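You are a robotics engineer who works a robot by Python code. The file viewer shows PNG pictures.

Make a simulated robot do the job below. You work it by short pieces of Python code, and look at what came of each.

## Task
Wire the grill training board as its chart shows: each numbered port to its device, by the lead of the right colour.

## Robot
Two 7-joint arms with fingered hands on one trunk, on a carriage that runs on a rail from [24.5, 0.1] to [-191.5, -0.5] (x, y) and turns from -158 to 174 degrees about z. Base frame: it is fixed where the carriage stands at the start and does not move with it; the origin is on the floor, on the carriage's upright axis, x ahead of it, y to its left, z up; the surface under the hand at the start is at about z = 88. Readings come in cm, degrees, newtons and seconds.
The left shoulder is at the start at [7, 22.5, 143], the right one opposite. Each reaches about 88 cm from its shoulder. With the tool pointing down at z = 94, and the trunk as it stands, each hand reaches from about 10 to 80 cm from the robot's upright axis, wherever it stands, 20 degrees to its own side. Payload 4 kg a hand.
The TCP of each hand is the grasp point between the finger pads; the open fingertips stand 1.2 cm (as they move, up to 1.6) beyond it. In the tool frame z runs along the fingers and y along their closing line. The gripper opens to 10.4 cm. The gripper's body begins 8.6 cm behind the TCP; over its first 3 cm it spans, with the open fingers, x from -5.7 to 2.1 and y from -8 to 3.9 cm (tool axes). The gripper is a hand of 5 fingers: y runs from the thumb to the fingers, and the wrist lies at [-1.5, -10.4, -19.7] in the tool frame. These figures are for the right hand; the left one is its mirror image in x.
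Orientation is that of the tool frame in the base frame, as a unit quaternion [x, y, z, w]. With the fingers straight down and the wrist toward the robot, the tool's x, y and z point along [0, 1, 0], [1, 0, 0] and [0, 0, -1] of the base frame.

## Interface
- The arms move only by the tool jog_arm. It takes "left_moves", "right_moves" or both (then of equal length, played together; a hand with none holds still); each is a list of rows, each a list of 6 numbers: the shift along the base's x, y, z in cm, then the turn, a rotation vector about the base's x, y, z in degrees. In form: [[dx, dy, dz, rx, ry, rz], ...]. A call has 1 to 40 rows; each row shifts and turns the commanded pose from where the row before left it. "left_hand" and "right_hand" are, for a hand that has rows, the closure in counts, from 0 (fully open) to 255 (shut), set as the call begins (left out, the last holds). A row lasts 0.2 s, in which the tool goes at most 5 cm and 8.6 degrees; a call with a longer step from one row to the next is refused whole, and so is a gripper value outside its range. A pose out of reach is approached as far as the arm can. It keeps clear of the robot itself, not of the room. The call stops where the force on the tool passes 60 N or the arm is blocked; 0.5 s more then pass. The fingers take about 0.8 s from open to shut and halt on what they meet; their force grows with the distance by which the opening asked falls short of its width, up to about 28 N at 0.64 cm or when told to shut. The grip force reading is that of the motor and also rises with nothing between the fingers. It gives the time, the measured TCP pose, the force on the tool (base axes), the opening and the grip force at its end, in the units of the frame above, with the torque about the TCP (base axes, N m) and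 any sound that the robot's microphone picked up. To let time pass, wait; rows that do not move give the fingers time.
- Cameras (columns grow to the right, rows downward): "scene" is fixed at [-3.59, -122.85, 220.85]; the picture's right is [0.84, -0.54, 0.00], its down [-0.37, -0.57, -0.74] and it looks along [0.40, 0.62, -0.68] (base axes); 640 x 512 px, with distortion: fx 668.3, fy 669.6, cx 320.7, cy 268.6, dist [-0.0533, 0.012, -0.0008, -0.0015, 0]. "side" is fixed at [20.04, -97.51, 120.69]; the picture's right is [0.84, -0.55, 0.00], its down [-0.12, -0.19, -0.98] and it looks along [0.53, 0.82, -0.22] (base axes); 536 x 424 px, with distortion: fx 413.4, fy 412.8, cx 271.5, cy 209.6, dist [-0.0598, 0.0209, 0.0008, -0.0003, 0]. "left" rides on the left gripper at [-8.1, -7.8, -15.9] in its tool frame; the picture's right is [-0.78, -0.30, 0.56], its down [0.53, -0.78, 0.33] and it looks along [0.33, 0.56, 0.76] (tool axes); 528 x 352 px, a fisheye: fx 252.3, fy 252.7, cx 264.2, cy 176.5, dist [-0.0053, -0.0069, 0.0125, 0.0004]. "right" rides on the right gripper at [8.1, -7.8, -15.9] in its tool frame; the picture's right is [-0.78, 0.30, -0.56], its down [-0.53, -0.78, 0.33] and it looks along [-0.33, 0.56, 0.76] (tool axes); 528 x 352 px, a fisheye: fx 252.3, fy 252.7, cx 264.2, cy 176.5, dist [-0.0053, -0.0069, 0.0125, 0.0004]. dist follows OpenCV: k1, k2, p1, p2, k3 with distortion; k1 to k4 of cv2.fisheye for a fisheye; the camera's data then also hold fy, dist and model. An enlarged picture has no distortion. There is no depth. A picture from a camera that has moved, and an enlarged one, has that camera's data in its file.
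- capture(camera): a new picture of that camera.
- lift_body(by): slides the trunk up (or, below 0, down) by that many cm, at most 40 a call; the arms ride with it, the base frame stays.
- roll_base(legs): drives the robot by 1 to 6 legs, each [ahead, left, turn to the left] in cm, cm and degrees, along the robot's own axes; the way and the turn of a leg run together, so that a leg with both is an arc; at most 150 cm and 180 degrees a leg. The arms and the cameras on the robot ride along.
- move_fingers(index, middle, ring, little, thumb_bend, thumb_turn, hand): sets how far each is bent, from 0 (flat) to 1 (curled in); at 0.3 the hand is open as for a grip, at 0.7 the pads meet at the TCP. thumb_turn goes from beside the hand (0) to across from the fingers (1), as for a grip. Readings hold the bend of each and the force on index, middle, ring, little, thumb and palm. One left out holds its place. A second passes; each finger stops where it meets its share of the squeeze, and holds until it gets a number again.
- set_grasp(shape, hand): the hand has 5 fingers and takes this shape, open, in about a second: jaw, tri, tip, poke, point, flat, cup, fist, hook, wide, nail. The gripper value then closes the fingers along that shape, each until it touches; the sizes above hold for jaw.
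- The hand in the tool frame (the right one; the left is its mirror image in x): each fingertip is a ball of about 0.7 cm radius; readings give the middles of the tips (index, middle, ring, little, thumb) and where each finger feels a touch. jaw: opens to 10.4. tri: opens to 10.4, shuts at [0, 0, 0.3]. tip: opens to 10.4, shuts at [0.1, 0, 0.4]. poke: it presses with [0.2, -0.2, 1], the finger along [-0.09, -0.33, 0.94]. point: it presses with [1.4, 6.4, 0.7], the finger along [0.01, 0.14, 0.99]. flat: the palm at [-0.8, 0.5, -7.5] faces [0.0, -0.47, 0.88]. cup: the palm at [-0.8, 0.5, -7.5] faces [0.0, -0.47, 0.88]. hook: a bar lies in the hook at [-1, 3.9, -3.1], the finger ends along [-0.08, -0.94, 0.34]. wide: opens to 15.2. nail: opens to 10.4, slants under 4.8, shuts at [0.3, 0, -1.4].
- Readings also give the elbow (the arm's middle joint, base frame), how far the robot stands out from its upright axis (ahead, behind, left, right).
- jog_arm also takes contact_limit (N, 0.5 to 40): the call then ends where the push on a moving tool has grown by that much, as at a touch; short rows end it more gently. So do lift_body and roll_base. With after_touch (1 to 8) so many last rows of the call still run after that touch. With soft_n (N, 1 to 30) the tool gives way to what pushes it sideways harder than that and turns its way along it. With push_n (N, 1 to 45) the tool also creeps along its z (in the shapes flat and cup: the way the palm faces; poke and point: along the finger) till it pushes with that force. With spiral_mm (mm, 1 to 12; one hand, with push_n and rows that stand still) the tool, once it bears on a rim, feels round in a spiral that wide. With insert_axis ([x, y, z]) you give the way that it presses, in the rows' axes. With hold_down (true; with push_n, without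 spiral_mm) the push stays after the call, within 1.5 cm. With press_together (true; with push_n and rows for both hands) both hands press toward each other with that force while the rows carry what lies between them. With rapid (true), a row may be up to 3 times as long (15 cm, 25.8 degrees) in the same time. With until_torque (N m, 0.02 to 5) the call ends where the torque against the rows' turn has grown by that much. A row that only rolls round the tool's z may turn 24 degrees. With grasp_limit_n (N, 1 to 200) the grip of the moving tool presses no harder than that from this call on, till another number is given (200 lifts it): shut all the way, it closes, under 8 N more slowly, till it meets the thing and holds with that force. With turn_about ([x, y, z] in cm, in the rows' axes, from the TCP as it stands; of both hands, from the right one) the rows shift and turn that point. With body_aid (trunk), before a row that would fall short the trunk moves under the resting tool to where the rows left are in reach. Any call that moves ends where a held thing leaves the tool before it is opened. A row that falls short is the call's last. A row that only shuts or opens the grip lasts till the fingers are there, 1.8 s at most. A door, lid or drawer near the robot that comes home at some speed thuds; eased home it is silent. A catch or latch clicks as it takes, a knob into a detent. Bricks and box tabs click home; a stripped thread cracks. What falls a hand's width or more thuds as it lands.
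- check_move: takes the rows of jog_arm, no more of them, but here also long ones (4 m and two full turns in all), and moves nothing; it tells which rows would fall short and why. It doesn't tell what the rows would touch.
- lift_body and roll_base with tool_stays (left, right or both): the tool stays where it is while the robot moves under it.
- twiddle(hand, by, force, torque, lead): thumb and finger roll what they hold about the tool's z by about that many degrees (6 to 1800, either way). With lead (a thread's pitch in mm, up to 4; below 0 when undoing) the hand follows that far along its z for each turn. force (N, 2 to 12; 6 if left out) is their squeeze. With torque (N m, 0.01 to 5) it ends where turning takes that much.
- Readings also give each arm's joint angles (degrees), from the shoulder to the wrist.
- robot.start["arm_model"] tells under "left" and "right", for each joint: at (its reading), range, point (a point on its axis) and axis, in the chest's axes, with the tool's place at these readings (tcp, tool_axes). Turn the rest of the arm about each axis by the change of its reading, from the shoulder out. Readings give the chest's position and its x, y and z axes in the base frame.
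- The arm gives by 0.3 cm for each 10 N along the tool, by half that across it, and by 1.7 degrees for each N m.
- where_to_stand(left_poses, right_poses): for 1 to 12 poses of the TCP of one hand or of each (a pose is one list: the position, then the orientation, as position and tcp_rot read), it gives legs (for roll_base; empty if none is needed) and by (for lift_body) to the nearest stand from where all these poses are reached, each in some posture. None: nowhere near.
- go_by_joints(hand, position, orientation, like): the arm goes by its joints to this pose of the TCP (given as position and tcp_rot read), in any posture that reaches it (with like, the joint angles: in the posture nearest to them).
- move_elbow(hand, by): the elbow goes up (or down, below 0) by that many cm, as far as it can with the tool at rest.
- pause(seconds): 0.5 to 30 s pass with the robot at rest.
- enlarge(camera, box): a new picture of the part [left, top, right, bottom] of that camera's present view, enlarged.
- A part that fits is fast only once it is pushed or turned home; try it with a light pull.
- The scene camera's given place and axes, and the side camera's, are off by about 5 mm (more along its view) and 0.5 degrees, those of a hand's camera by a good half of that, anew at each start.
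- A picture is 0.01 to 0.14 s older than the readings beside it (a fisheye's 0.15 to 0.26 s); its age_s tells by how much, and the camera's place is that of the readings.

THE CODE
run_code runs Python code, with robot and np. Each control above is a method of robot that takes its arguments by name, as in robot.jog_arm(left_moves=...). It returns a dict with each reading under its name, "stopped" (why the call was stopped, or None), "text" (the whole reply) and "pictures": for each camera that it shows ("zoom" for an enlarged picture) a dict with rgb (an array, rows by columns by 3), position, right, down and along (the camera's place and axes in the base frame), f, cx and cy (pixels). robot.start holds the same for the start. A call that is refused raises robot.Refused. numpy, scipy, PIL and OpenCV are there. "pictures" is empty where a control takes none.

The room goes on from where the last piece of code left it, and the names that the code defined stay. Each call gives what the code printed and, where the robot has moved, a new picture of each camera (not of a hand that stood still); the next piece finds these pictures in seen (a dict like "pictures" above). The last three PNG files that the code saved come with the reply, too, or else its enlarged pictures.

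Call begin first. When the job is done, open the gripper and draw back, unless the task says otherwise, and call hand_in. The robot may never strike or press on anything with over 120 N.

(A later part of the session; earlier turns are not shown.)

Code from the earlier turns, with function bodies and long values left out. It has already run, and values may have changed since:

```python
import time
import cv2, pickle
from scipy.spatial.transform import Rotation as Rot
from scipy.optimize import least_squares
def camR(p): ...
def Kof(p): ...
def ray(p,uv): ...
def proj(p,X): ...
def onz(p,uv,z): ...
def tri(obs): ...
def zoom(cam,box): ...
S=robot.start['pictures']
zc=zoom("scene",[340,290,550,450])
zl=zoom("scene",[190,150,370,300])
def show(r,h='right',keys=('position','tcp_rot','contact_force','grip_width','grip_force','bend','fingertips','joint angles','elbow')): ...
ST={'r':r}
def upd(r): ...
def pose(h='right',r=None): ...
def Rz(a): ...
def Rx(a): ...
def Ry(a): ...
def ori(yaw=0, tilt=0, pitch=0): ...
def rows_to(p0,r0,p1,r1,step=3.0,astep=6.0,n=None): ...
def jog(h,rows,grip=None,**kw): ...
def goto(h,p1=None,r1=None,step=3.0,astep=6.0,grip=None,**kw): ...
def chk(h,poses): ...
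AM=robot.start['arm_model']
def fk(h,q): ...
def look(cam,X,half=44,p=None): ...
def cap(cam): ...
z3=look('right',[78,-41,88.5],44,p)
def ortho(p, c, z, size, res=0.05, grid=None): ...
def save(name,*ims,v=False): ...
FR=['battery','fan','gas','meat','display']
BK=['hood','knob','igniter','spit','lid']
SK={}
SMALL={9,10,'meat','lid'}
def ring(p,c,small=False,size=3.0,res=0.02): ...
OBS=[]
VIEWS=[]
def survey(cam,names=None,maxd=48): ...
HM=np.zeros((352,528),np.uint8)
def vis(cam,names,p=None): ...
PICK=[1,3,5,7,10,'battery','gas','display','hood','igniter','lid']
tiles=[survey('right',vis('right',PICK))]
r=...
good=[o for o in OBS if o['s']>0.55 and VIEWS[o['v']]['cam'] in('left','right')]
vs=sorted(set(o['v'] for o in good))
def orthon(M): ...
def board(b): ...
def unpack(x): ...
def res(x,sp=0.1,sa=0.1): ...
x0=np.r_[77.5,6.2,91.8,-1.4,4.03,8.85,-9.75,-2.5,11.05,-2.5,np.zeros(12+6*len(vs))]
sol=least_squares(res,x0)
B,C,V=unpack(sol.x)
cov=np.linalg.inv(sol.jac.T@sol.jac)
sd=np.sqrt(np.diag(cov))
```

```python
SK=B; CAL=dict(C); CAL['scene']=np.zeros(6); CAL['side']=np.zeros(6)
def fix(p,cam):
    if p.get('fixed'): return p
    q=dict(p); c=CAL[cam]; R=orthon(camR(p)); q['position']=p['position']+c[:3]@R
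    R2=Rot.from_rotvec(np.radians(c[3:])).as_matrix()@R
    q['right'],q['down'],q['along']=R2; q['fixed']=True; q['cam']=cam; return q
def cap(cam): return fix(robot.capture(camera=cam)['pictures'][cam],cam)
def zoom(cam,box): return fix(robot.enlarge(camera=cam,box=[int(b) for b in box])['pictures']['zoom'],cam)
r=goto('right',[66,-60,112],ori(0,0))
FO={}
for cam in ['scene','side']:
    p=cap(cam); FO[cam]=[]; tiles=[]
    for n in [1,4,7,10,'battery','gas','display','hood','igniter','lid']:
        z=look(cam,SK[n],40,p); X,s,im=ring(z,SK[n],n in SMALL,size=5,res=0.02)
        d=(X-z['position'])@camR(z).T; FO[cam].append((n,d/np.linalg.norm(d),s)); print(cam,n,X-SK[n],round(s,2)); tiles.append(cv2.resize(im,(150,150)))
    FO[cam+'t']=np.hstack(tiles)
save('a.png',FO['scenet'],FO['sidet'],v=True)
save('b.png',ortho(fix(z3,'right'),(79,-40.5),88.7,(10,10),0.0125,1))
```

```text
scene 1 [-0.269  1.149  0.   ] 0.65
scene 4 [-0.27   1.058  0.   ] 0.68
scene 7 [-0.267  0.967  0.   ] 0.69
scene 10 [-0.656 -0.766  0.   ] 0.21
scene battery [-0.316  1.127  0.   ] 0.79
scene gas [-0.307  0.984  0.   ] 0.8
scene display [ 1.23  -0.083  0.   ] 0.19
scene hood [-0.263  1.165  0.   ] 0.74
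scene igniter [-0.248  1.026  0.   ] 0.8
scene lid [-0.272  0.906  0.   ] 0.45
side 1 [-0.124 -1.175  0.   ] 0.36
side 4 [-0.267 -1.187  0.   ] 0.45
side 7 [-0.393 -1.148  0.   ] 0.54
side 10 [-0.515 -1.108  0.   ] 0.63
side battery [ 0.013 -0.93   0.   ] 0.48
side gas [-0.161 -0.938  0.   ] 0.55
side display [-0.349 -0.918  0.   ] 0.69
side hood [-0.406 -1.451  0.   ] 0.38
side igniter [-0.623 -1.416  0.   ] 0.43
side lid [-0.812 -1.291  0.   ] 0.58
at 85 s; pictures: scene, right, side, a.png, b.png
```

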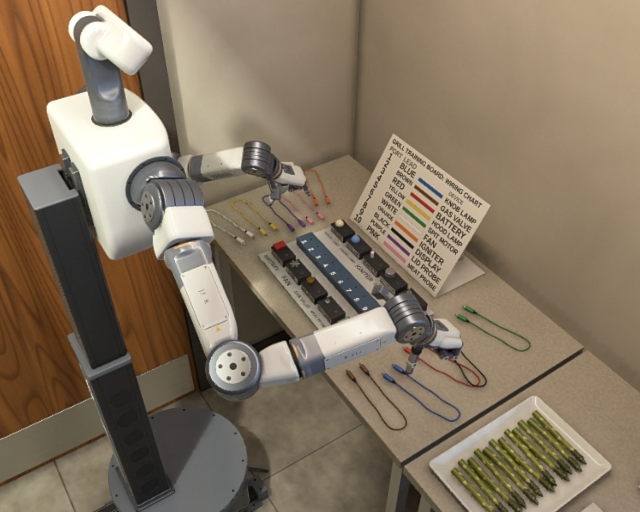

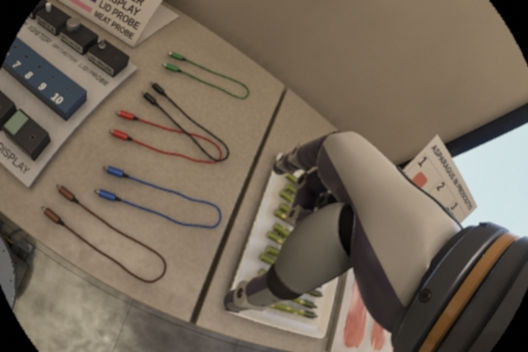

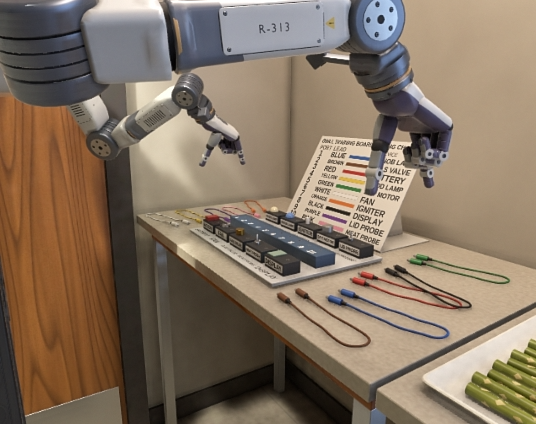

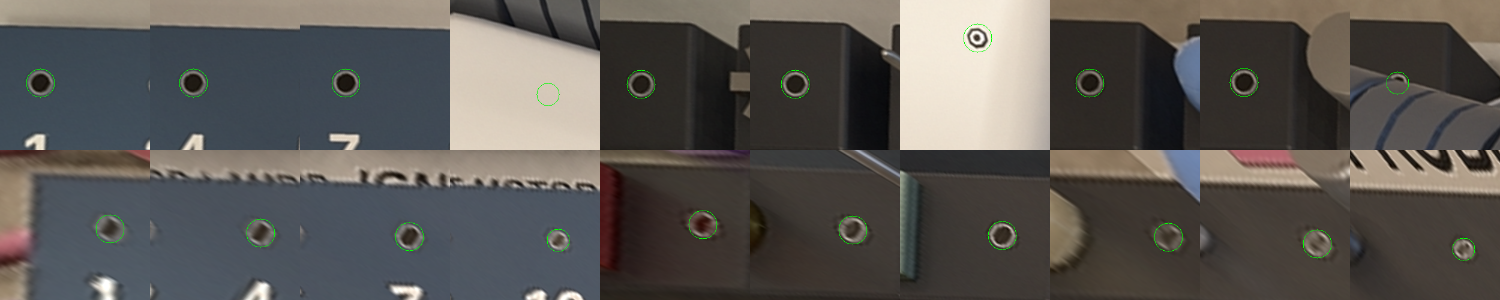

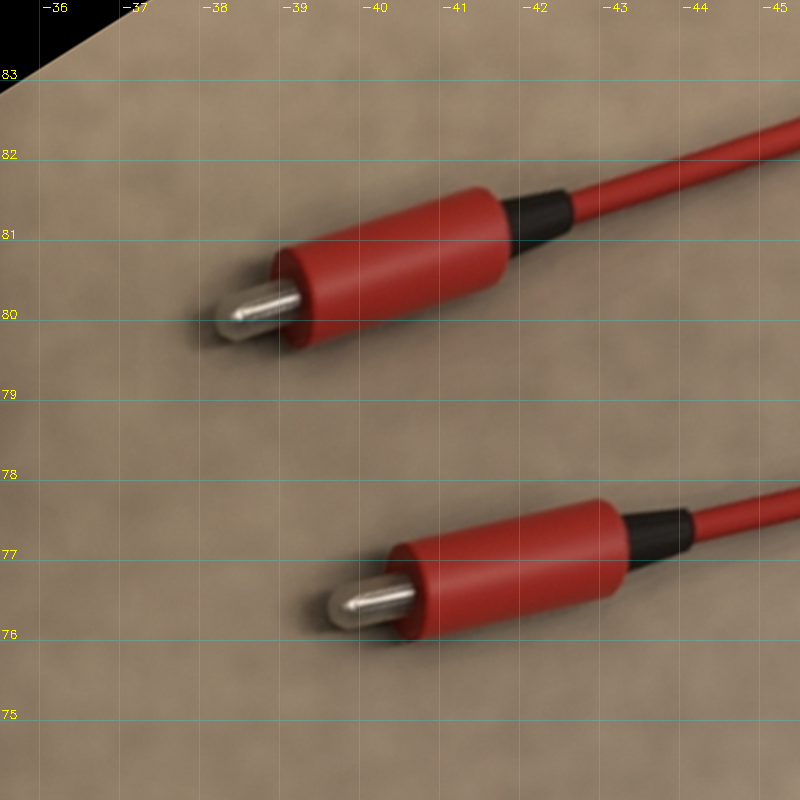

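```python
for cam in ['scene','side']:
    p=S[cam]; R=orthon(camR(p)); ob=[(n,d) for n,d,s in FO[cam] if s>(0.6 if cam=='scene' else 0.3)]
    def rs(c):
        pos=p['position']+c[:3]@R; R2=Rot.from_rotvec(np.radians(c[3:])).as_matrix()@R; out=[]
        for n,d in ob:
            e=R2@(SK[n]-pos); out+=list((e/np.linalg.norm(e)-d)/0.00015)
        return np.r_[out,c[:3]/[.5,.5,1],c[3:]/0.5]
    so=least_squares(rs,np.zeros(6)); CAL[cam]=so.x; print(cam,so.x,np.sqrt(np.mean(so.fun[:-6]**2)))
from scipy.ndimage import map_coordinates, gaussian_filter
from scipy.optimize import minimize
DIM=dict(rb=0.6,hl=1.3,rp=0.27,lp=0.95,r1=0.36,r2=0.24,lr=1.0)
DIMS=dict(DIM,rp=0.17)
def outline(c,a,cam,D):
    # 3D silhouette points and tangents of a plug: centre c, unit axis a (toward pin)
    v=cam-c; v/=np.linalg.norm(v); n=np.cross(a,v); n/=np.linalg.norm(n); w=np.cross(n,a)  # w: toward camera, normal to a
    P=[];T=[]
    def line(s0,r0,s1,r1,k):
        t=np.linspace(0,1,k)[:,None]
        for sg in(1,-1):
            p0=c+a*s0+sg*n*r0;p1=c+a*s1+sg*n*r1; P.append(p0+t*(p1-p0)); T.append(np.tile(p1-p0,(k,1)))
    def arc(s,r,e1,e2,a0,a1,k):
        t=np.radians(np.linspace(a0,a1,k))[:,None]
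        P.append(c+a*s+r*(np.cos(t)*e1+np.sin(t)*e2)); T.append(-np.sin(t)*e1+np.cos(t)*e2)
    ca=a@v; sa=np.sqrt(1-ca*ca); hl=D['hl']; hide=abs(ca)/sa
    line(-hl+.1,D['rb'],hl-.1,D['rb'],16)
    arc(hl-.03,D['rb']-.02,n,w,10,170,10); arc(-hl+.03,D['rb']-.02,n,w,10,170,10)
    sf=(hl-.03) if ca>0 else -hl+.03
    if abs(ca)>0.2: arc(sf,D['rb']-.02,n,w,190,225,3); arc(sf,D['rb']-.02,n,w,315,350,3)
    s0=hl+0.05+(0 if ca>0 else D['rb']*hide); s1=hl+D['lp']-D['rp']
    if s1>s0: line(s0,D['rp'],s1,D['rp'],7)
    if s0<s1+D['rp']*1.5:
        ap=a-ca*v; ap/=np.linalg.norm(ap); arc(s1,D['rp'],n,ap,15,165,9)
    s0=hl+0.05+(0 if ca<0 else D['rb']*hide); s1=hl+D['lr']-.05
    if s1>s0:
        f=lambda s:D['r1']+(D['r2']-D['r1'])*(s-hl)/D['lr']
        line(-s0,f(s0),-s1,f(s1),7); arc(-hl-D['lr'],D['r2'],n,w,30,150,4)
    return np.vstack(P),np.vstack(T)
def prep(p,sig):
    key='g%.3f'%sig
    if key not in p:
        im=np.sqrt(p['rgb'].astype(np.float32)+4); s=sig
        g=cv2.GaussianBlur(im,(0,0),s)
        p[key]=(cv2.Sobel(g,cv2.CV_32F,1,0)*s/8,cv2.Sobel(g,cv2.CV_32F,0,1)*s/8)
    return p[key]
def escore(p,c,a,D,sig):
    P,T=outline(c,a,p['position'],D); uv=proj(p,P); t=proj(p,P+0.01*T)-uv; t/=np.linalg.norm(t,axis=1)[:,None]+1e-9
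    gx,gy=prep(p,sig); m=uv.astype(np.float32)[None]
    H,W=gx.shape[:2]; x=np.clip(uv[:,0],0,W-1.001); y=np.clip(uv[:,1],0,H-1.001); i=y.astype(int);j=x.astype(int);fy=(y-i)[:,None];fx=(x-j)[:,None]
    bl=lambda g:g[i,j]*(1-fy)*(1-fx)+g[i+1,j]*fy*(1-fx)+g[i,j+1]*(1-fy)*fx+g[i+1,j+1]*fy*fx
    GX,GY=bl(gx),bl(gy)
    gn=np.linalg.norm(-t[:,1:]*GX+t[:,:1]*GY,axis=1); gt=np.linalg.norm(t[:,:1]*GX+t[:,1:]*GY,axis=1)
    e=np.maximum(gn-gt,0); return np.mean(e/(e+0.6))
def pxcm(p,c): return np.linalg.norm(proj(p,c+0.1*np.cross(p['right'],c-p['position'])/np.linalg.norm(c-p['position']))-proj(p,c))*10
def basis(a):
    e1=np.cross(a,[0,0,1.]) if abs(a[2])<0.9 else np.cross(a,[1.,0,0]); e1/=np.linalg.norm(e1); return e1,np.cross(a,e1)
def fitplug(ps,c0,a0,D=DIM,flat=False,sp=0.4,sa=10,nstart=6,seed=0):
    c0=np.array(c0,float);a0=np.array(a0,float);a0/=np.linalg.norm(a0);e1,e2=basis(a0)
    def un(x):
        if flat: return c0+[x[0],x[1],0],(a0+e1*x[2]/2)/np.linalg.norm(a0+e1*x[2]/2)
        a=a0+e1*x[3]/2+e2*x[4]/2; return c0+x[:3],a/np.linalg.norm(a)
    nd=3 if flat else 5; sc=[pxcm(p,c0) for p in ps]; sdv=np.array([sp,sp,np.radians(sa)*2] if flat else [sp,sp,sp,np.radians(sa)*2,np.radians(sa)*2])
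    def cost(x,s):
        c,a=un(x); return -np.mean([escore(p,c,a,D,round(max(1.0,s*k),1)) for p,k in zip(ps,sc)])+0.002*np.sum((x/sdv)**2)
    rng=np.random.default_rng(seed); cand=[np.zeros(nd)]+[rng.normal(size=nd)*sdv for _ in range(250)]
    cand=sorted(cand,key=lambda x:cost(x,0.12))[:nstart-1]+[np.zeros(nd)]; best=[]
    for x in cand:
        for s,st in[(0.12,0.15),(0.05,0.06)]:
            o=minimize(cost,x,args=(s,),method='Nelder-Mead',options=dict(initial_simplex=np.vstack([x,x+np.eye(nd)*st]),xatol=0.01,fatol=1e-3,maxfev=200)); x=o.x
        best.append((o.fun,x))
    x=min(best,key=lambda b:b[0])[1]
    o=minimize(cost,x,args=(0.025,),method='Nelder-Mead',options=dict(initial_simplex=np.vstack([x,x+np.eye(nd)*0.03]),xatol=0.002,fatol=1e-5,maxfev=400))
    c,a=un(o.x); return c,a,-o.fun
def overlay(p,c,a,D=DIM,half=3.2,out=380,extra=()):
    k=pxcm(p,c); u=proj(p,c); s=out/(2*half*k); M=np.array([[s,0,out/2-s*u[0]],[0,s,out/2-s*u[1]]])
    im=cv2.warpAffine(p['rgb'],M,(out,out),flags=cv2.INTER_CUBIC); im=np.clip(255*(im/255.)**0.75,0,255).astype(np.uint8)
    P,_=outline(c,a,p['position'],D)
    for q in proj(p,P): cv2.circle(im,(int(round(s*q[0]+M[0,2])),int(round(s*q[1]+M[1,2]))),1,(0,255,255),-1)
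    for X in extra:
        q=proj(p,X); cv2.drawMarker(im,(int(round(s*q[0]+M[0,2])),int(round(s*q[1]+M[1,2]))),(255,0,255),cv2.MARKER_CROSS,12,1)
    return im
c0=np.array([76.95,-41.8,88.6]); ps=[fix(z3,'right'),look('right',c0,44),look('side',c0,45)]
t0=time.time(); c,a,s=fitplug(ps,c0,[-0.22,1,0]); print(c,a,s,time.time()-t0)
ks=list(DIM)
def cd(x):
    D={k:DIM[k]+x[i] for i,k in enumerate(ks)}; aa=a+x[10:13]/2; aa/=np.linalg.norm(aa)
    return -np.mean([escore(p,c+x[7:10],aa,D,1.2) for p in ps])
o=minimize(cd,np.zeros(13),method='Nelder-Mead',options=dict(initial_simplex=np.vstack([np.zeros(13),np.eye(13)*0.03]),maxfev=3000)); D2={k:round(DIM[k]+o.x[i],3) for i,k in enumerate(ks)}; print(D2,o.x[7:],o.fun)
save('a.png',*[overlay(p,c,a) for p in ps])
```

```text
scene [-0.048 -0.045  0.17   0.161 -0.26   0.014] 0.20989509567810405
side [ 0.054 -0.223  0.104 -0.041  0.253  0.428] 0.2100815179396993
[ 76.928 -41.929  88.578] [-0.223  0.975  0.003] 0.49510614767023675 5.177045106887817
{'rb': np.float64(0.587), 'hl': np.float64(1.33), 'rp': np.float64(0.27), 'lp': np.float64(0.826), 'r1': np.float64(0.398), 'r2': np.float64(0.25), 'lr': np.float64(0.97)} [-0.002 -0.001  0.009 -0.011  0.004  0.022] -0.5401335622855928
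at 87 s; pictures: a.png
```

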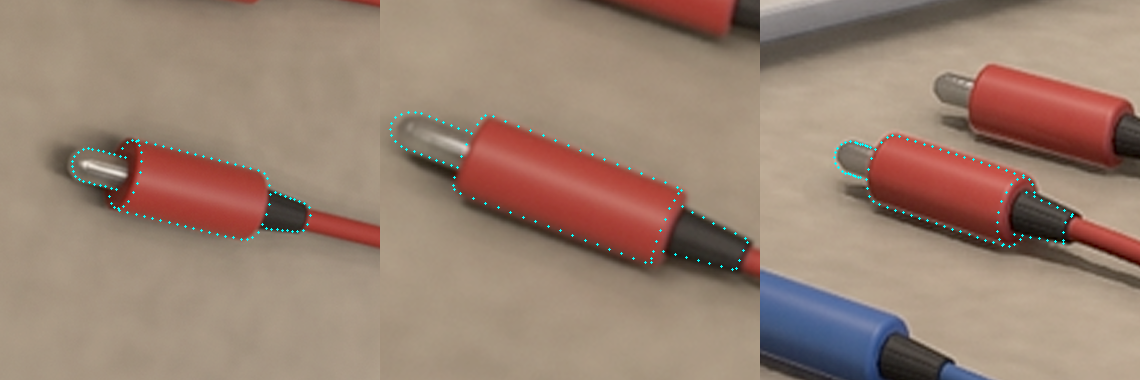

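```python
DIM.update(rb=0.595,hl=1.31,lp=0.95,r1=0.39,r2=0.25,lr=0.98); DIMS=dict(DIM,rp=0.17)
save('a.png',ortho(fix(zl,'scene'),(85,27),88.3,(66,36),0.08,5),ortho(fix(zc,'scene'),(85,-53),88.3,(66,40),0.08,5))
PL={}
tiles=[]
for n,c0 in [('blue1',[67.5,-46,88.6]),('blue2',[71.3,-45.2,88.6])]:
    ps=[look('right',c0,44),look('side',c0,45)]
    c,a,s=fitplug(ps,c0,[-0.22,1,0],flat=True,sp=0.6); print(n,c,a,s); PL[n]=(c,a); tiles+=[overlay(p,c,a,out=260) for p in ps]
save('b.png',*tiles)
```

```text
blue1 [ 67.222 -45.934  88.6  ] [-0.235  0.972  0.   ] 0.5404360546253507
blue2 [ 71.112 -44.996  88.6  ] [-0.234  0.972  0.   ] 0.5434239964898115
at 92 s; pictures: a.png, b.png
```

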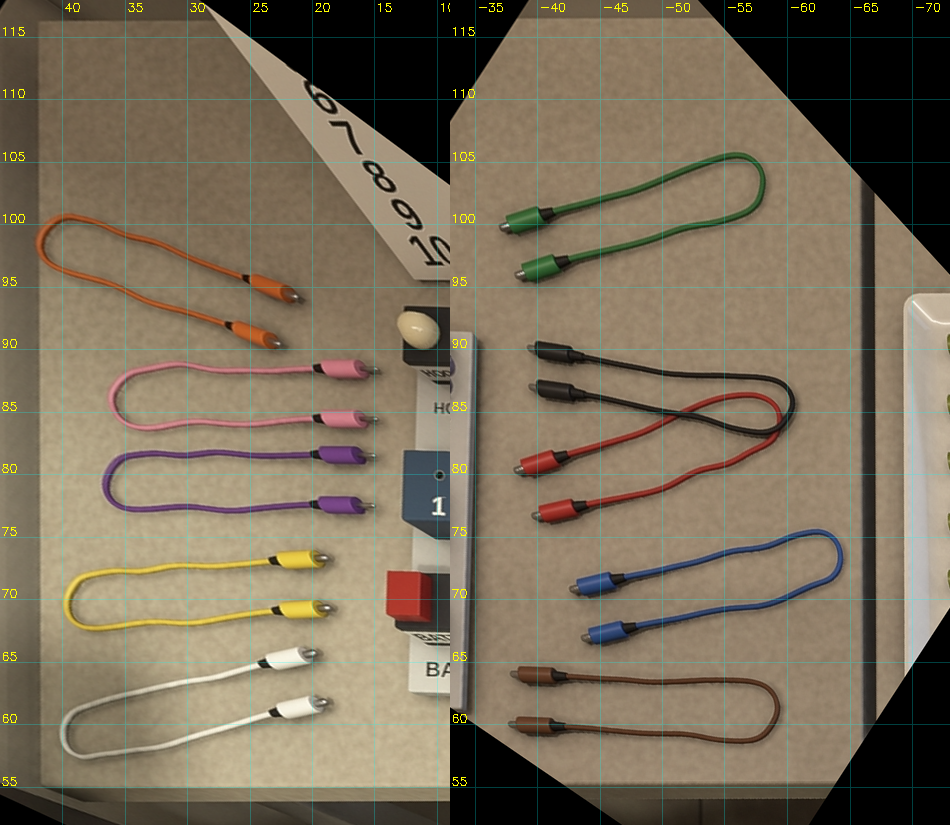

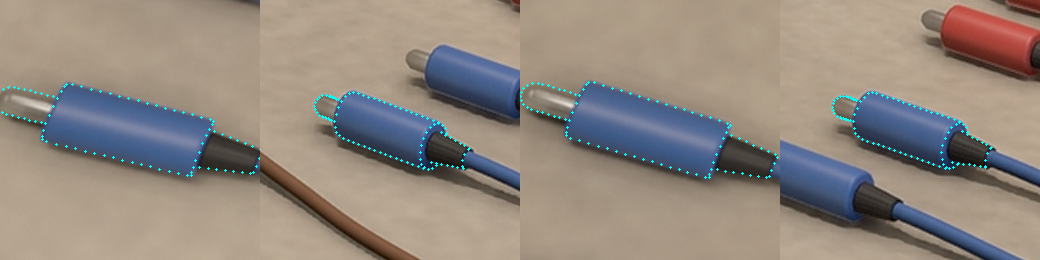

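```python
def ik_all(h,P,O,base=(21.65,0),head=0,zc=143,n=60,seed=0):
    Rb=Rz(head); Pl=Rb.inv().apply(np.array(P,float)-[base[0],base[1],zc]); Ol=(Rb.inv()*O).as_matrix()
    rg=np.array(AM[h]['range']); rng=np.random.default_rng(seed); sols=[]
    w=Pl+Ol@np.array([-1.5 if h=='right' else 1.5,-10.4,-19.7]); dist=np.linalg.norm(w-np.array(AM[h]['point'][1]))
    if dist>66: return dist,[]
    for k in range(n):
        q=rng.uniform(rg[:,0]*.7,rg[:,1]*.7)
        for it in range(60):
            t,R,pts,axs=fk(h,q); e=np.r_[(Pl-t)/20,Rot.from_matrix(Ol@R.T).as_rotvec()]
            if np.linalg.norm(e)<2e-3: break
            J=np.vstack([np.cross(axs,t-pts).T/20,axs.T]); dq=J.T@np.linalg.solve(J@J.T+0.003*np.eye(6),e)
            dq*=min(1,0.5/np.abs(dq).max()); q=np.clip(q+np.degrees(dq),rg[:,0],rg[:,1])
        else: continue
        sols.append((np.min(np.minimum(q-rg[:,0],rg[:,1]-q)),q,Rb.apply(pts[3])+[base[0],base[1],zc]))
    return dist,sorted(sols,key=lambda s:-s[0])
t0=time.time()
for nm,P,yaw in [('brown',[60,-40],180),('blue',[67.2,-46],193),('red',[80.7,-40.4],197),('black',[90,-41],172)]:
    for t in [0,20,45]:
        for zc,hd in [(143,0),(128,0),(128,20)]:
            d,so=ik_all('right',P+[89],ori(yaw,-t),(24,0),hd,zc,n=12)
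            print(nm,t,zc,hd,round(d),(round(so[0][0]),so[0][1].round(),so[0][2].round()) if so else None)
print(time.time()-t0)
```

```text
brown 0 143 0 55 (16, array([  30.,   50.,  -59.,   75., -107.,   99.,   20.]), array([ 44., -48., 124.]))
brown 0 128 0 47 (20, array([  74.,   66., -103.,   97.,   99.,  -95., -150.]), array([ 46., -53., 123.]))
brown 0 128 20 42 (37, array([-28., 107., -26., 107., -65.,  66.,  21.]), array([ 55., -47., 135.]))
brown 20 143 0 57 (18, array([ 70.,  -1., 129.,  66.,  65.,  78., -66.]), array([ 62., -23., 130.]))
brown 20 128 0 50 (14, array([ 86.,  -9., 121.,  89.,  60.,  85., -78.]), array([ 65., -19., 125.]))
brown 20 128 20 46 (22, array([ 89.,  18., 125.,  98.,  55.,  74., -87.]), array([ 72., -19., 126.]))
brown 45 143 0 63 (20, array([  59.,   45., -127.,   41.,  -29.,   89.,  -44.]), array([ 52., -46., 129.]))
brown 45 128 0 55 (15, array([  84.,    7.,  129.,   74., -126., -100.,   92.]), array([ 64., -28., 123.]))
brown 45 128 20 53 (26, array([  66.,   95., -115.,   81.,  -42.,   89.,  -32.]), array([ 49., -51., 128.]))
blue 0 143 0 61 (20, array([ 68.,  -3., 123.,  54.,  53.,  69., -51.]), array([ 62., -22., 129.]))
blue 0 128 0 54 (11, array([ 86., -12., 119.,  79.,  50.,  72., -64.]), array([ 64., -17., 125.]))
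blue 0 128 20 49 (23, array([  81.,   89., -115.,   91.,  -86.,   92.,    7.]), array([ 52., -50., 127.]))
blue 20 143 0 65 (17, array([ 64.,  13., 130.,  31.,  51.,  87., -59.]), array([ 60., -31., 128.]))
blue 20 128 0 58 (24, array([ 86.,   1., 123.,  65.,  47.,  87., -74.]), array([ 65., -25., 124.]))
blue 20 128 20 54 (20, array([ 89.,  25., 127.,  77.,  42.,  76., -82.]), array([ 72., -23., 126.]))
blue 45 143 0 71 None
blue 45 128 0 64 (4, array([  77.,   44., -133.,   34.,  -39.,  111.,  -51.]), array([ 55., -45., 121.]))
blue 45 128 20 61 (12, array([ 79.,  40., 135.,  52.,  39., 102., -91.]), array([ 69., -32., 122.]))
red 0 143 0 70 None
red 0 128 0 64 (18, array([ 79.,  -5., 113.,  38.,  50.,  93., -45.]), array([ 64., -22., 121.]))
red 0 128 20 58 (29, array([ 83.,   9., 118.,  64.,  48.,  79., -58.]), array([ 72., -14., 123.]))
red 20 143 0 73 None
red 20 128 0 67 None
red 20 128 20 62 (20, array([ 83.,  24., 127.,  46.,  45.,  95., -66.]), array([ 72., -23., 123.]))
red 45 143 0 79 None
red 45 128 0 73 None
red 45 128 20 68 None
black 0 143 0 80 None
black 0 128 0 74 None
black 0 128 20 69 None
black 20 143 0 81 None
black 20 128 0 76 None
black 20 128 20 71 None
black 45 143 0 85 None
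black 45 128 0 79 None
black 45 128 20 74 None
6.59791111946106
at 92 s; pictures: none, as the robot has not moved
```

```python
CAMT={'right':np.array([8.09,-7.95,-15.87])+CAL['right'][:3]@np.array([[-0.78,0.30,-0.56],[-0.53,-0.78,0.33],[-0.33,0.56,0.76]]),
      'left':np.array([-8.12,-7.93,-15.98])+CAL['left'][:3]@np.array([[-0.78,-0.30,0.56],[0.53,-0.78,0.33],[0.33,0.56,0.76]])}
def heading(a): return np.degrees(np.arctan2(a[1],a[0]))
def tips(h='right',r=None):
    r=r or ST['r']; p,R=pose(h,r); f=np.array(r[h+'_fingertips']); return p+R.apply(f[[0,4]])
def st(h='right',r=None):
    r=r or ST['r']; f=np.array(r[h+'_fingertips'])
    print(h,'p',r[h+'_position'],'F',r.get(h+'_mean force',r[h+'_contact_force']),'w',r[h+'_grip_width'],'gf',r[h+'_grip_force'],'ff',[r[h+'_finger forces'][i] for i in(0,1,2,3,4,5)],'tips',f[0],f[4],'q',np.round(r[h+'_joint angles']))
c,a=PL['blue2']; O=ori(heading(a)-90,0)
r=goto('right',c+[0,0,8],O,grip=196); st()
r=goto('right',c+[0,0,2.6],O,step=1.5); st()
print(tips())
ps=[look('right',c,44),look('side',c,45)]
c2,a2,s=fitplug(ps[:1],c,a,flat=True,sp=0.2); print(c2,a2,s)
save('a.png',*[overlay(p,c,a,half=4,out=500,extra=tips()) for p in ps])
```

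```text
goto residual [0.198 0.036 0.46 ] 0.6
right p [71.31, -44.96, 97.06] F [-0.4, -0.2, -0.1] w 2.17 gf 0.1 ff [0.0, 0.1, 0.0, 0.1, 0.0, 0.0] tips [0.04 1.84 0.36] [-0.04 -2.1   0.29] q [ -2.  49.  -2.  90.  58. -50. -16.]
right p [71.0, -44.87, 91.15] F [-0.5, -0.7, 0.1] w 2.17 gf 0.1 ff [0.0, 0.1, 0.0, 0.1, 0.0, 0.0] tips [0.04 1.84 0.36] [-0.04 -2.1   0.29] q [ -2.  44.  -5.  81.  59. -43. -23.]
[[ 72.781 -44.402  90.795]
 [ 68.968 -45.399  90.854]]
[ 70.841 -44.726  88.6  ] [-0.233  0.972  0.   ] 0.5084847556049297
at 97 s; pictures: scene, right, side, a.png
```

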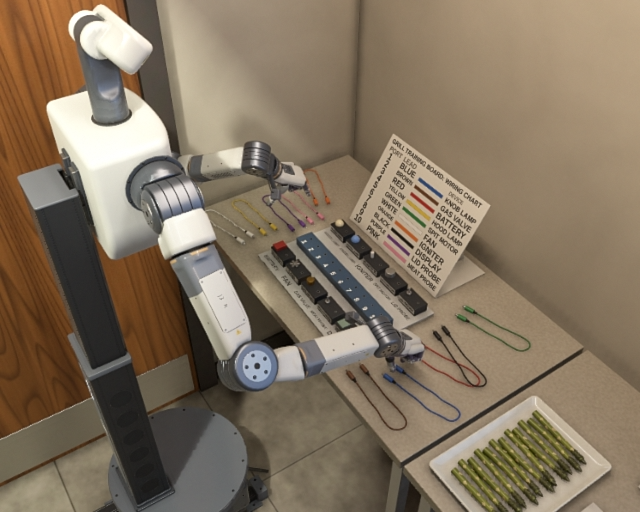

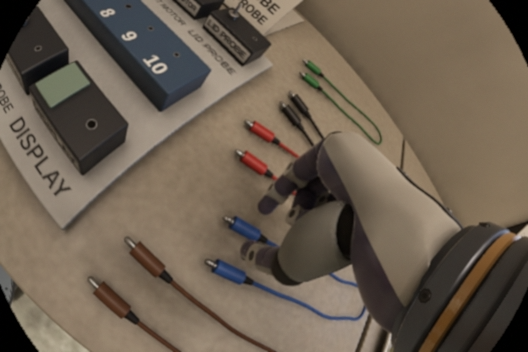

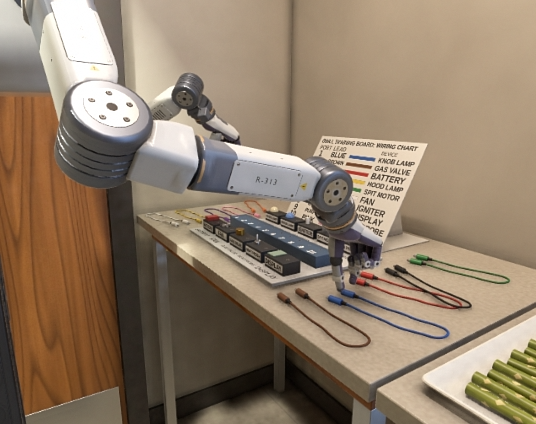

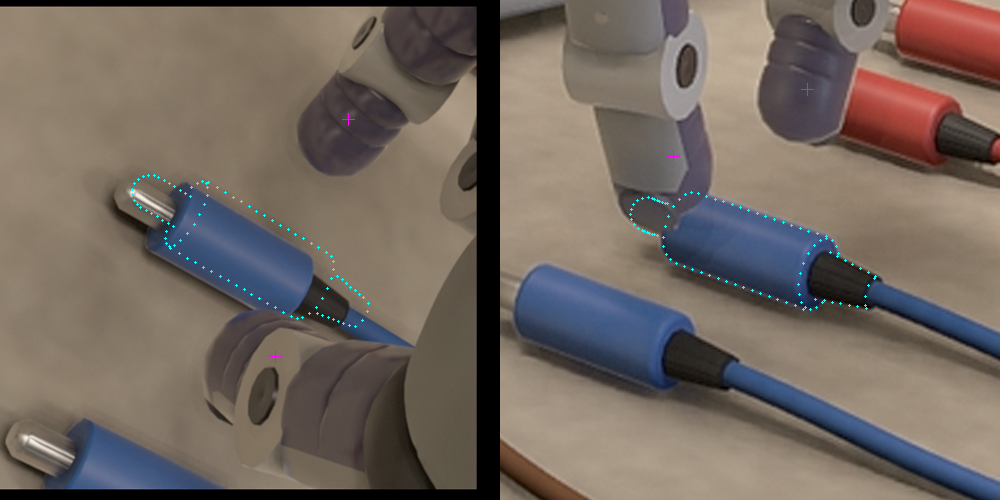

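```python
def tcp_from_cam(p,h='right'):
    _,R=pose(h); return p['position']-R.apply(CAMT[h])
print('before',ps[0]['position'],tcp_from_cam(ps[0]))
for i in range(3):
    r=upd(robot.pause(seconds=0.5)); p=cap('right'); print(r['right_position'],r['right_tcp_rot'],tcp_from_cam(p),r['chest position'],r['right_fingertips'][0],r['right_fingertips'][4])
ps=[look('right',c,44),look('side',c,45)]
c2,a2,s=fitplug(ps[:1],c,a,flat=True,sp=0.2); print(c2,a2,s)
X,s,im=ring(look('right',SK['display']),SK['display']); print(X-SK['display'],s)
X,s,im=ring(look('right',SK[10]),SK[10],True); print(X-SK[10],s)
save('a.png',*[overlay(p,c,a,half=4,out=500,extra=tips()) for p in ps])
```

```text
before [ 61.436 -38.767 106.734] [ 70.851 -44.898  91.126]
[71.02, -44.84, 91.15] [0.619, 0.785, 0.001, 0.001] [ 70.861 -44.868  91.126] [21.81, -0.01, 143.09] [0.04, 1.84, 0.36] [-0.04, -2.1, 0.29]
[71.0, -44.85, 91.16] [0.619, 0.785, 0.001, 0.001] [ 70.851 -44.868  91.126] [21.8, -0.01, 143.09] [0.04, 1.84, 0.36] [-0.04, -2.1, 0.29]
[71.0, -44.86, 91.16] [0.619, 0.785, 0.001, 0.001] [ 70.841 -44.878  91.136] [21.8, -0.01, 143.09] [0.04, 1.84, 0.36] [-0.04, -2.1, 0.29]
[ 71.154 -44.943  88.6  ] [-0.237  0.972  0.   ] 0.5408447891812797
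[-0.005  0.04   0.   ] 0.7629933953285217
[0.057 0.067 0.   ] 0.7849035263061523
at 98 s; pictures: scene, side, a.png
```

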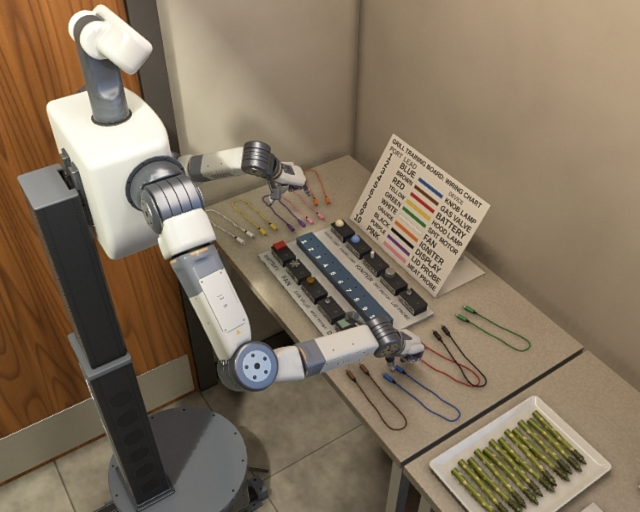

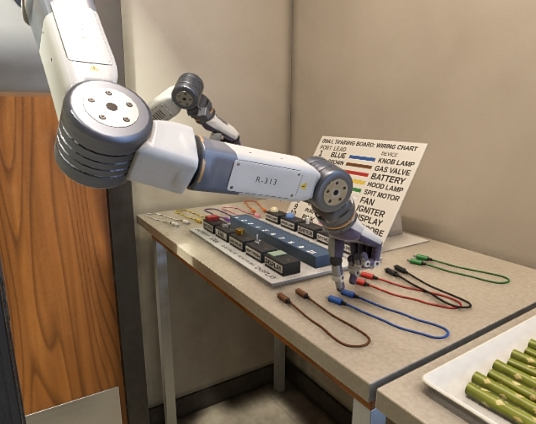

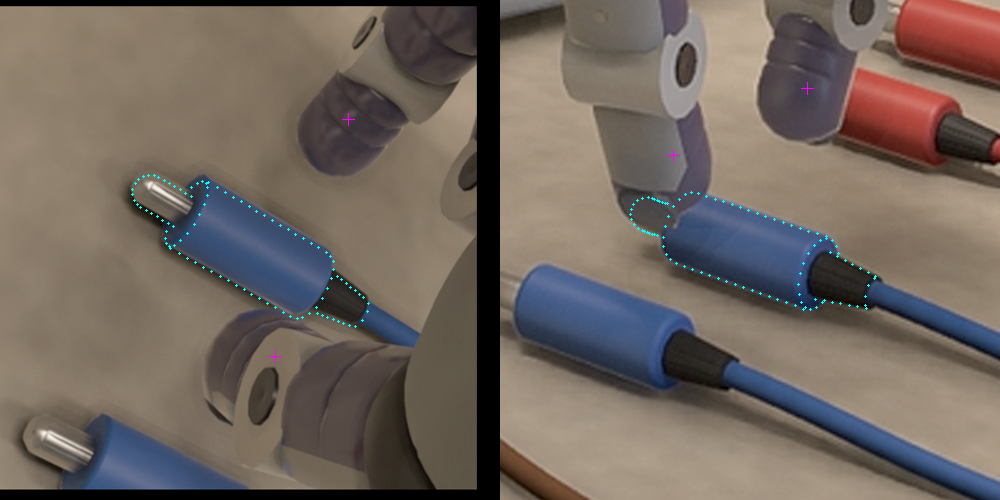

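```python
def settle(t=0.5): return upd(robot.pause(seconds=t))
def best_pose(h='right'):
    p=cap(h); P,R=pose(h); return 0.35*P+0.65*tcp_from_cam(p,h),R
P,R=best_pose(); f=np.array(ST['r']['right_fingertips']); mid=P+R.apply([0.05,-0.05,0.36])
d=c-mid; print(d)
r=jog('right',[[d[0],d[1],-1.3,0,0,0]]); st()
r=jog('right',[[0,0,-0.12,0,0,0]]*10,contact_limit=2.5); st(); print(r['text'][:300])
r=settle(); st(); print(best_pose()[0]); print(r['text'])
ps=[look('right',c,44),look('side',c,45)]
save('a.png',*[overlay(p,c,a,half=4,out=500,extra=tips()) for p in ps])
```

```text
[ 0.275 -0.161 -2.184]
right p [71.26, -45.1, 89.75] F [0.1, -0.2, -0.1] w 2.17 gf 0.1 ff [0.1, 0.1, 0.0, 0.0, 0.0, 0.1] tips [0.04 1.84 0.36] [-0.04 -2.1   0.29] q [ -0.  43.  -6.  78.  60. -42. -26.]
STOPPED: stopped in row 6 (right hand): the force on the tool changed by as much as was asked; the commanded pose now lies on the row's line, as far along as the tool got
right p [71.28, -45.06, 89.16] F [-0.4, 0.2, 0.2] w 2.17 gf 0.1 ff [0.0, 0.0, 0.1, 0.0, 0.0, 0.1] tips [0.04 1.84 0.36] [-0.02 -1.97  0.3 ] q [  0.  43.  -7.  77.  60. -41. -26.]
clock: 100.6
left_position: [72.11, 8.15, 107.93]
left_tcp_rot: [0.755, 0.633, 0.131, -0.111]
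left_contact_force: [-1.0, -0.2, -0.6]
left_moment: [0.0, -0.02, 0.02]
left_grip_width: 10.42
left_grip_force: 0.1
left_shape: tip
left_bend: [0.3, 0.93, 0.95, 0.96, 0.3, 0.97]
left_finger forces: [0.1, 0.1
right p [71.26, -45.07, 89.16] F [0.12, -0.06, -0.2] w 2.17 gf 0.0 ff [0.1, 0.0, 0.0, 0.0, 0.2, 0.0] tips [0.04 1.84 0.36] [-0.02 -1.97  0.3 ] q [  0.  43.  -7.  77.  60. -41. -26.]
[ 71.241 -45.063  89.248]
clock: 101.1
left_position: [72.1, 8.16, 107.95]
left_tcp_rot: [0.755, 0.633, 0.131, -0.111]
left_contact_force: [-0.4, -0.6, -1.0]
left_mean force: [0.11, -0.53, -0.14]
left_moment: [0.02, -0.02, 0.0]
left_grip_width: 10.42
left_grip_force: 0.0
left_shape: tip
left_bend: [0.3, 0.93, 0.95, 0.96, 0.3, 0.97]
left_finger forces: [0.1, 0.0, 0.1, 0.1, 0.0, 0.0]
left_fingertips: [[0.02, 5.78, 0.19], [0.88, -0.38, -4.67], [2.45, -0.67, -5.53], [3.78, -0.78, -6.2], [0.01, -6.02, 0.21]]
left_joint angles: [28.1, 15.1, -50.1, 112.4, -5.8, -100.4, 31.0]
left_elbow: [45.75, 29.93, 114.74]
right_position: [71.26, -45.07, 89.16]
right_tcp_rot: [0.619, 0.785, 0.001, 0.001]
right_contact_force: [-0.3, 0.1, 1.7]
right_mean force: [0.12, -0.06, -0.2]
right_moment: [-0.03, -0.03, -0.01]
right_grip_width: 2.17
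right_grip_force: 0.0
right_shape: tip
right_bend: [0.61, 0.93, 0.95, 0.96, 0.61, 1.0]
right_finger forces: [0.1, 0.0, 0.0, 0.0, 0.2, 0.0]
right_fingertips: [[0.04, 1.84, 0.36], [-0.87, -0.28, -4.74], [-2.5, -0.72, -5.48], [-3.71, -0.76, -6.23], [-0.02, -1.97, 0.3]]
right_joint angles: [0.1, 42.8, -6.7, 77.0, 60.0, -41.2, -26.4]
right_elbow: [30.88, -45.79, 117.97]
trunk travel left (down, up): [-92.7, 1.3]
robot x, y, heading: [21.44, 0.27, 0.0]
stands out: [57.0, 235.3, 37.0, 54.0]
chest position: [21.8, -0.01, 143.09]
chest axes: [[1.0, 0.0, 0.0], [0.0, 1.0, 0.0], [0.0, 0.0, 1.0]]
at 101 s; pictures: scene, right, side, a.png
```

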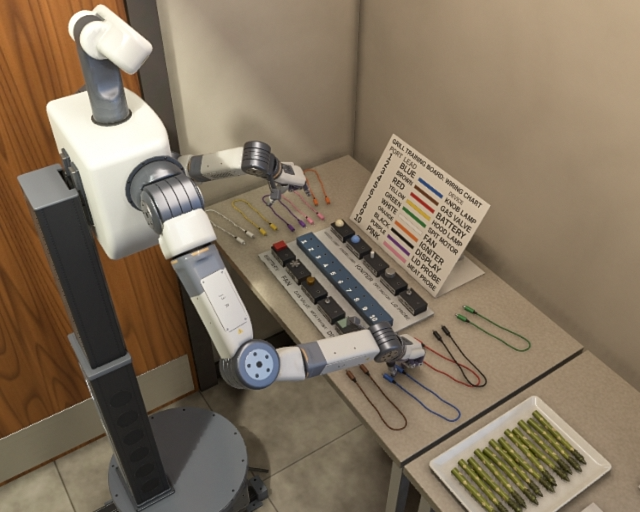

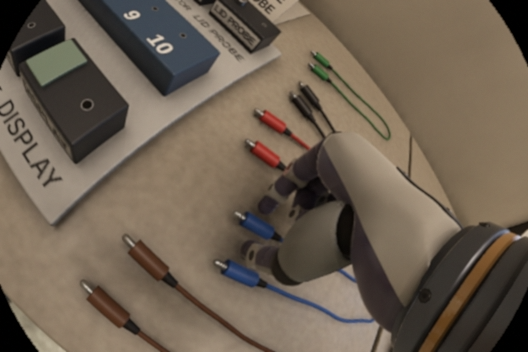

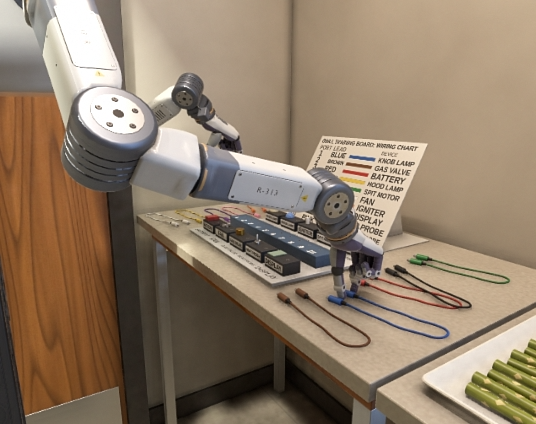

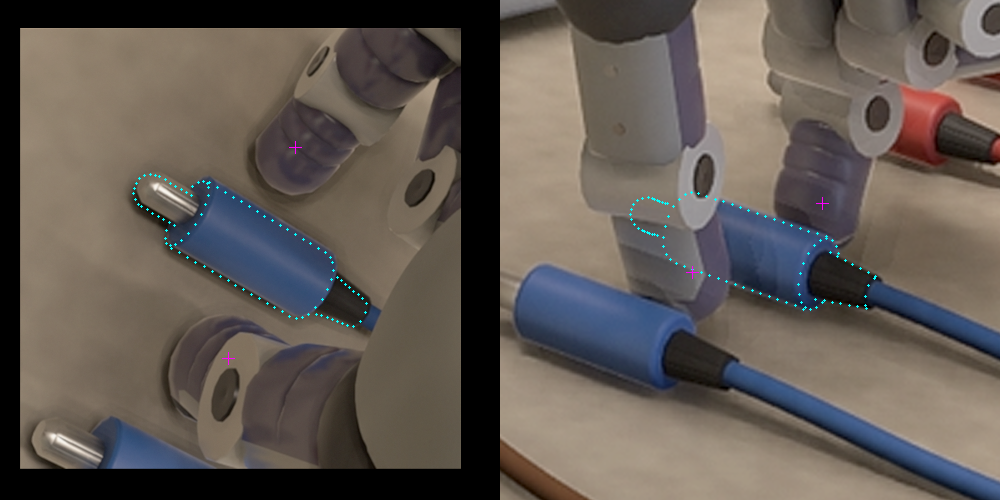

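```python
r=jog('right',[[0]*6]*5,grip=255,grasp_limit_n=10); st()
r=settle(); st()
ps=[look('right',c,44),look('side',c,45)]
t1=[overlay(p,c,a,half=3.5,out=400,extra=tips()) for p in ps]
r=jog('right',[[0,0,0.6,0,0,0]]*4); r=settle(); st()
def inhand(cams,c0,a0,D=DIM,h='right',sp=0.25,sa=8,**k):
    ps=[look(cm,c0,44 if cm in('left','right') else 45 if cm=='side' else 50) for cm in cams]
    c,a,s=fitplug(ps,c0,a0,D,sp=sp,sa=sa,**k); P,R=best_pose(h)
    ct,at=R.inv().apply(c-P),R.inv().apply(a)
    print('plug',c,a,'score %.2f'%s,[round(escore(p,c,a,D,1.5),2) for p in ps],'in tool',ct,at,'angle %.1f'%np.degrees(np.arctan2(at[0],at[2])))
    return c,a,ct,at,ps
c1,a1,ct,at,ps=inhand(['right','side'],c+[0,0,2.4],a)
save('a.png',*t1,*[overlay(p,c1,a1,half=3.5,out=400,extra=tips()) for p in ps])
print([ (k,v) for k,v in ST['r'].items() if 'touch' in k])
```

```text
right p [71.25, -45.07, 89.19] F [-0.16, -0.04, 0.88] w 0.48 gf 10.5 ff [9.6, 0.1, 0.0, 0.0, 9.7, 0.0] tips [0.01 1.06 0.38] [-0.08 -1.05  0.32] q [  0.  43.  -7.  77.  60. -41. -26.]
right p [71.26, -45.07, 89.19] F [-0.05, 0.04, 1.11] w 0.47 gf 10.1 ff [9.7, 0.2, 0.1, 0.0, 9.5, 0.0] tips [0.01 1.06 0.38] [-0.08 -1.05  0.32] q [  0.  43.  -7.  77.  60. -41. -26.]
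right p [71.27, -45.06, 91.55] F [0.14, -0.02, 0.01] w 0.47 gf 9.9 ff [9.4, 0.1, 0.1, 0.0, 8.8, 0.0] tips [0.01 1.06 0.38] [-0.08 -1.05  0.32] q [ -1.  45.  -5.  81.  59. -44. -23.]
plug [ 71.128 -44.946  90.851] [-0.277  0.961  0.009] score 0.38 [np.float64(0.29), np.float64(0.47)] in tool [ 0.095 -0.079  0.69 ] [ 0.999 -0.045 -0.01 ] angle 90.6
[('right_touch', [[0.13, 0.62, 0.46], None, None, None, [0.03, -0.6, 0.52]])]
at 106 s; pictures: scene, right, side, a.png
```

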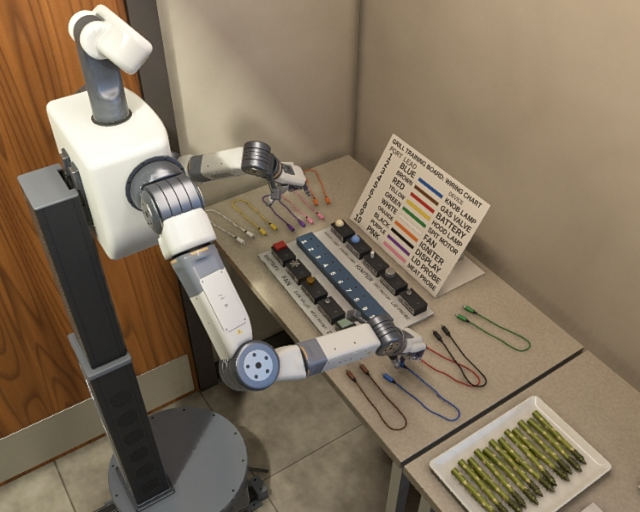

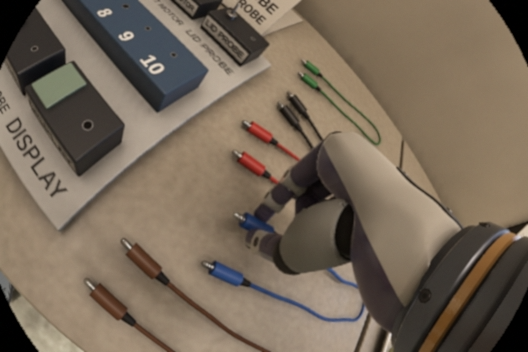

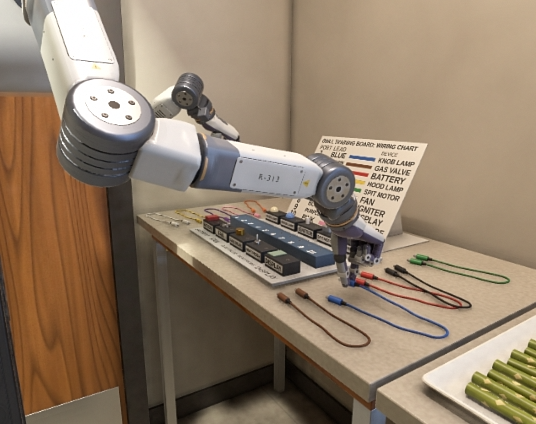

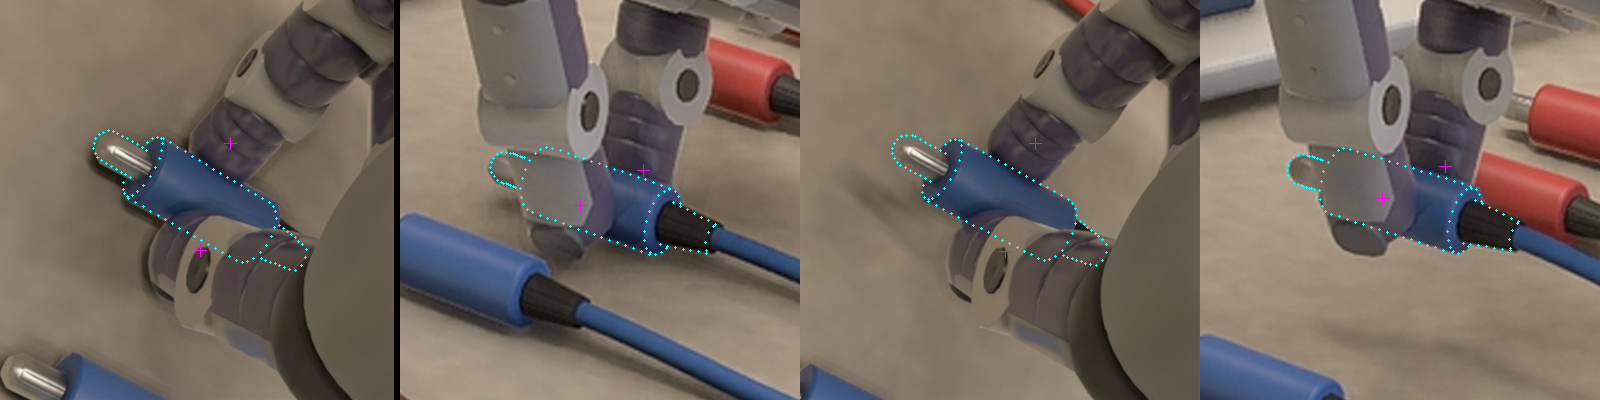

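```python
yw=13.5
r=goto('right',[71.2,-45,91.3],ori(yw,-30)); r=settle(); st()
P,R=pose(); c1,a1,ct,at,ps=inhand(['right','side'],P+R.apply(ct),R.apply(at))
t1=[overlay(p,c1,a1,half=3.5,out=400,extra=tips()) for p in ps]
tipz=(c1+a1*(2.26-0.27))[2]-0.27-88; print('tip above table',tipz)
r=jog('right',[[0,0,-(tipz-0.15),0,0,0]]); 
for i in range(5):
    r=jog('right',[[0,0,-0.15,0,0,0]]+[[0]*6]*3); st()
    if r['right_mean force'][2]>6: break
P,R=pose(); c1,a1,ct2,at2,ps=inhand(['right','side'],P+R.apply(ct),R.apply(at)+[0,0,.15],sa=10)
save('a.png',*t1,*[overlay(p,c1,a1,half=3.5,out=400,extra=tips()) for p in ps])
```

```text
right p [71.32, -44.95, 91.52] F [-0.31, 0.08, 0.37] w 0.51 gf 9.7 ff [9.8, 0.0, 0.0, 0.0, 9.4, 0.0] tips [0.23 1.02 0.39] [ 0.03 -1.03  0.27] q [ -6.  34.  -5.  93.   6. -43.  -5.]
plug [ 71.072 -45.245  90.763] [-0.243  0.843 -0.48 ] score 0.39 [np.float64(0.34), np.float64(0.45)] in tool [ 0.189 -0.223  0.75 ] [ 0.999 -0.034 -0.023] angle 91.3
tip above table 1.5373668187041858
right p [71.12, -45.0, 90.0] F [-0.07, -0.01, -0.14] w 0.5 gf 10.1 ff [9.5, 0.0, 0.1, 0.0, 9.0, 0.1] tips [0.13 1.06 0.47] [ 0.03 -1.03  0.27] q [ -6.  32.  -5.  90.   5. -41.  -5.]
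right p [71.12, -44.99, 89.67] F [0.29, -0.29, -0.02] w 0.53 gf 9.7 ff [10.0, 0.0, 0.0, 0.0, 9.4, 0.0] tips [0.13 1.06 0.47] [ 0.03 -1.03  0.27] q [ -6.  32.  -5.  90.   5. -41.  -5.]
right p [71.18, -45.05, 89.76] F [0.12, -0.79, 2.16] w 0.55 gf 9.9 ff [10.5, 0.0, 0.1, 0.1, 9.9, 0.0] tips [0.13 1.06 0.47] [ 0.01 -1.07  0.36] q [ -6.  32.  -5.  90.   5. -41.  -5.]
right p [71.14, -45.01, 89.73] F [0.14, -1.0, 4.36] w 0.56 gf 10.2 ff [10.5, 0.0, 0.0, 0.0, 10.4, 0.1] tips [0.13 1.06 0.47] [-0.05 -0.96  0.38] q [ -6.  32.  -5.  90.   4. -40.  -5.]
right p [71.17, -45.11, 89.57] F [0.13, -1.11, 4.46] w 0.54 gf 10.3 ff [10.3, 0.0, 0.0, 0.0, 10.5, 0.0] tips [0.13 1.06 0.47] [-0.05 -0.96  0.38] q [ -6.  32.  -5.  89.   4. -40.  -5.]
plug [ 71.299 -45.511  88.975] [-0.198  0.915 -0.352] score 0.32 [np.float64(0.29), np.float64(0.35)] in tool [-0.066 -0.059  0.822] [ 0.986  0.023 -0.162] angle 99.3
at 116 s; pictures: scene, right, side, a.png
```

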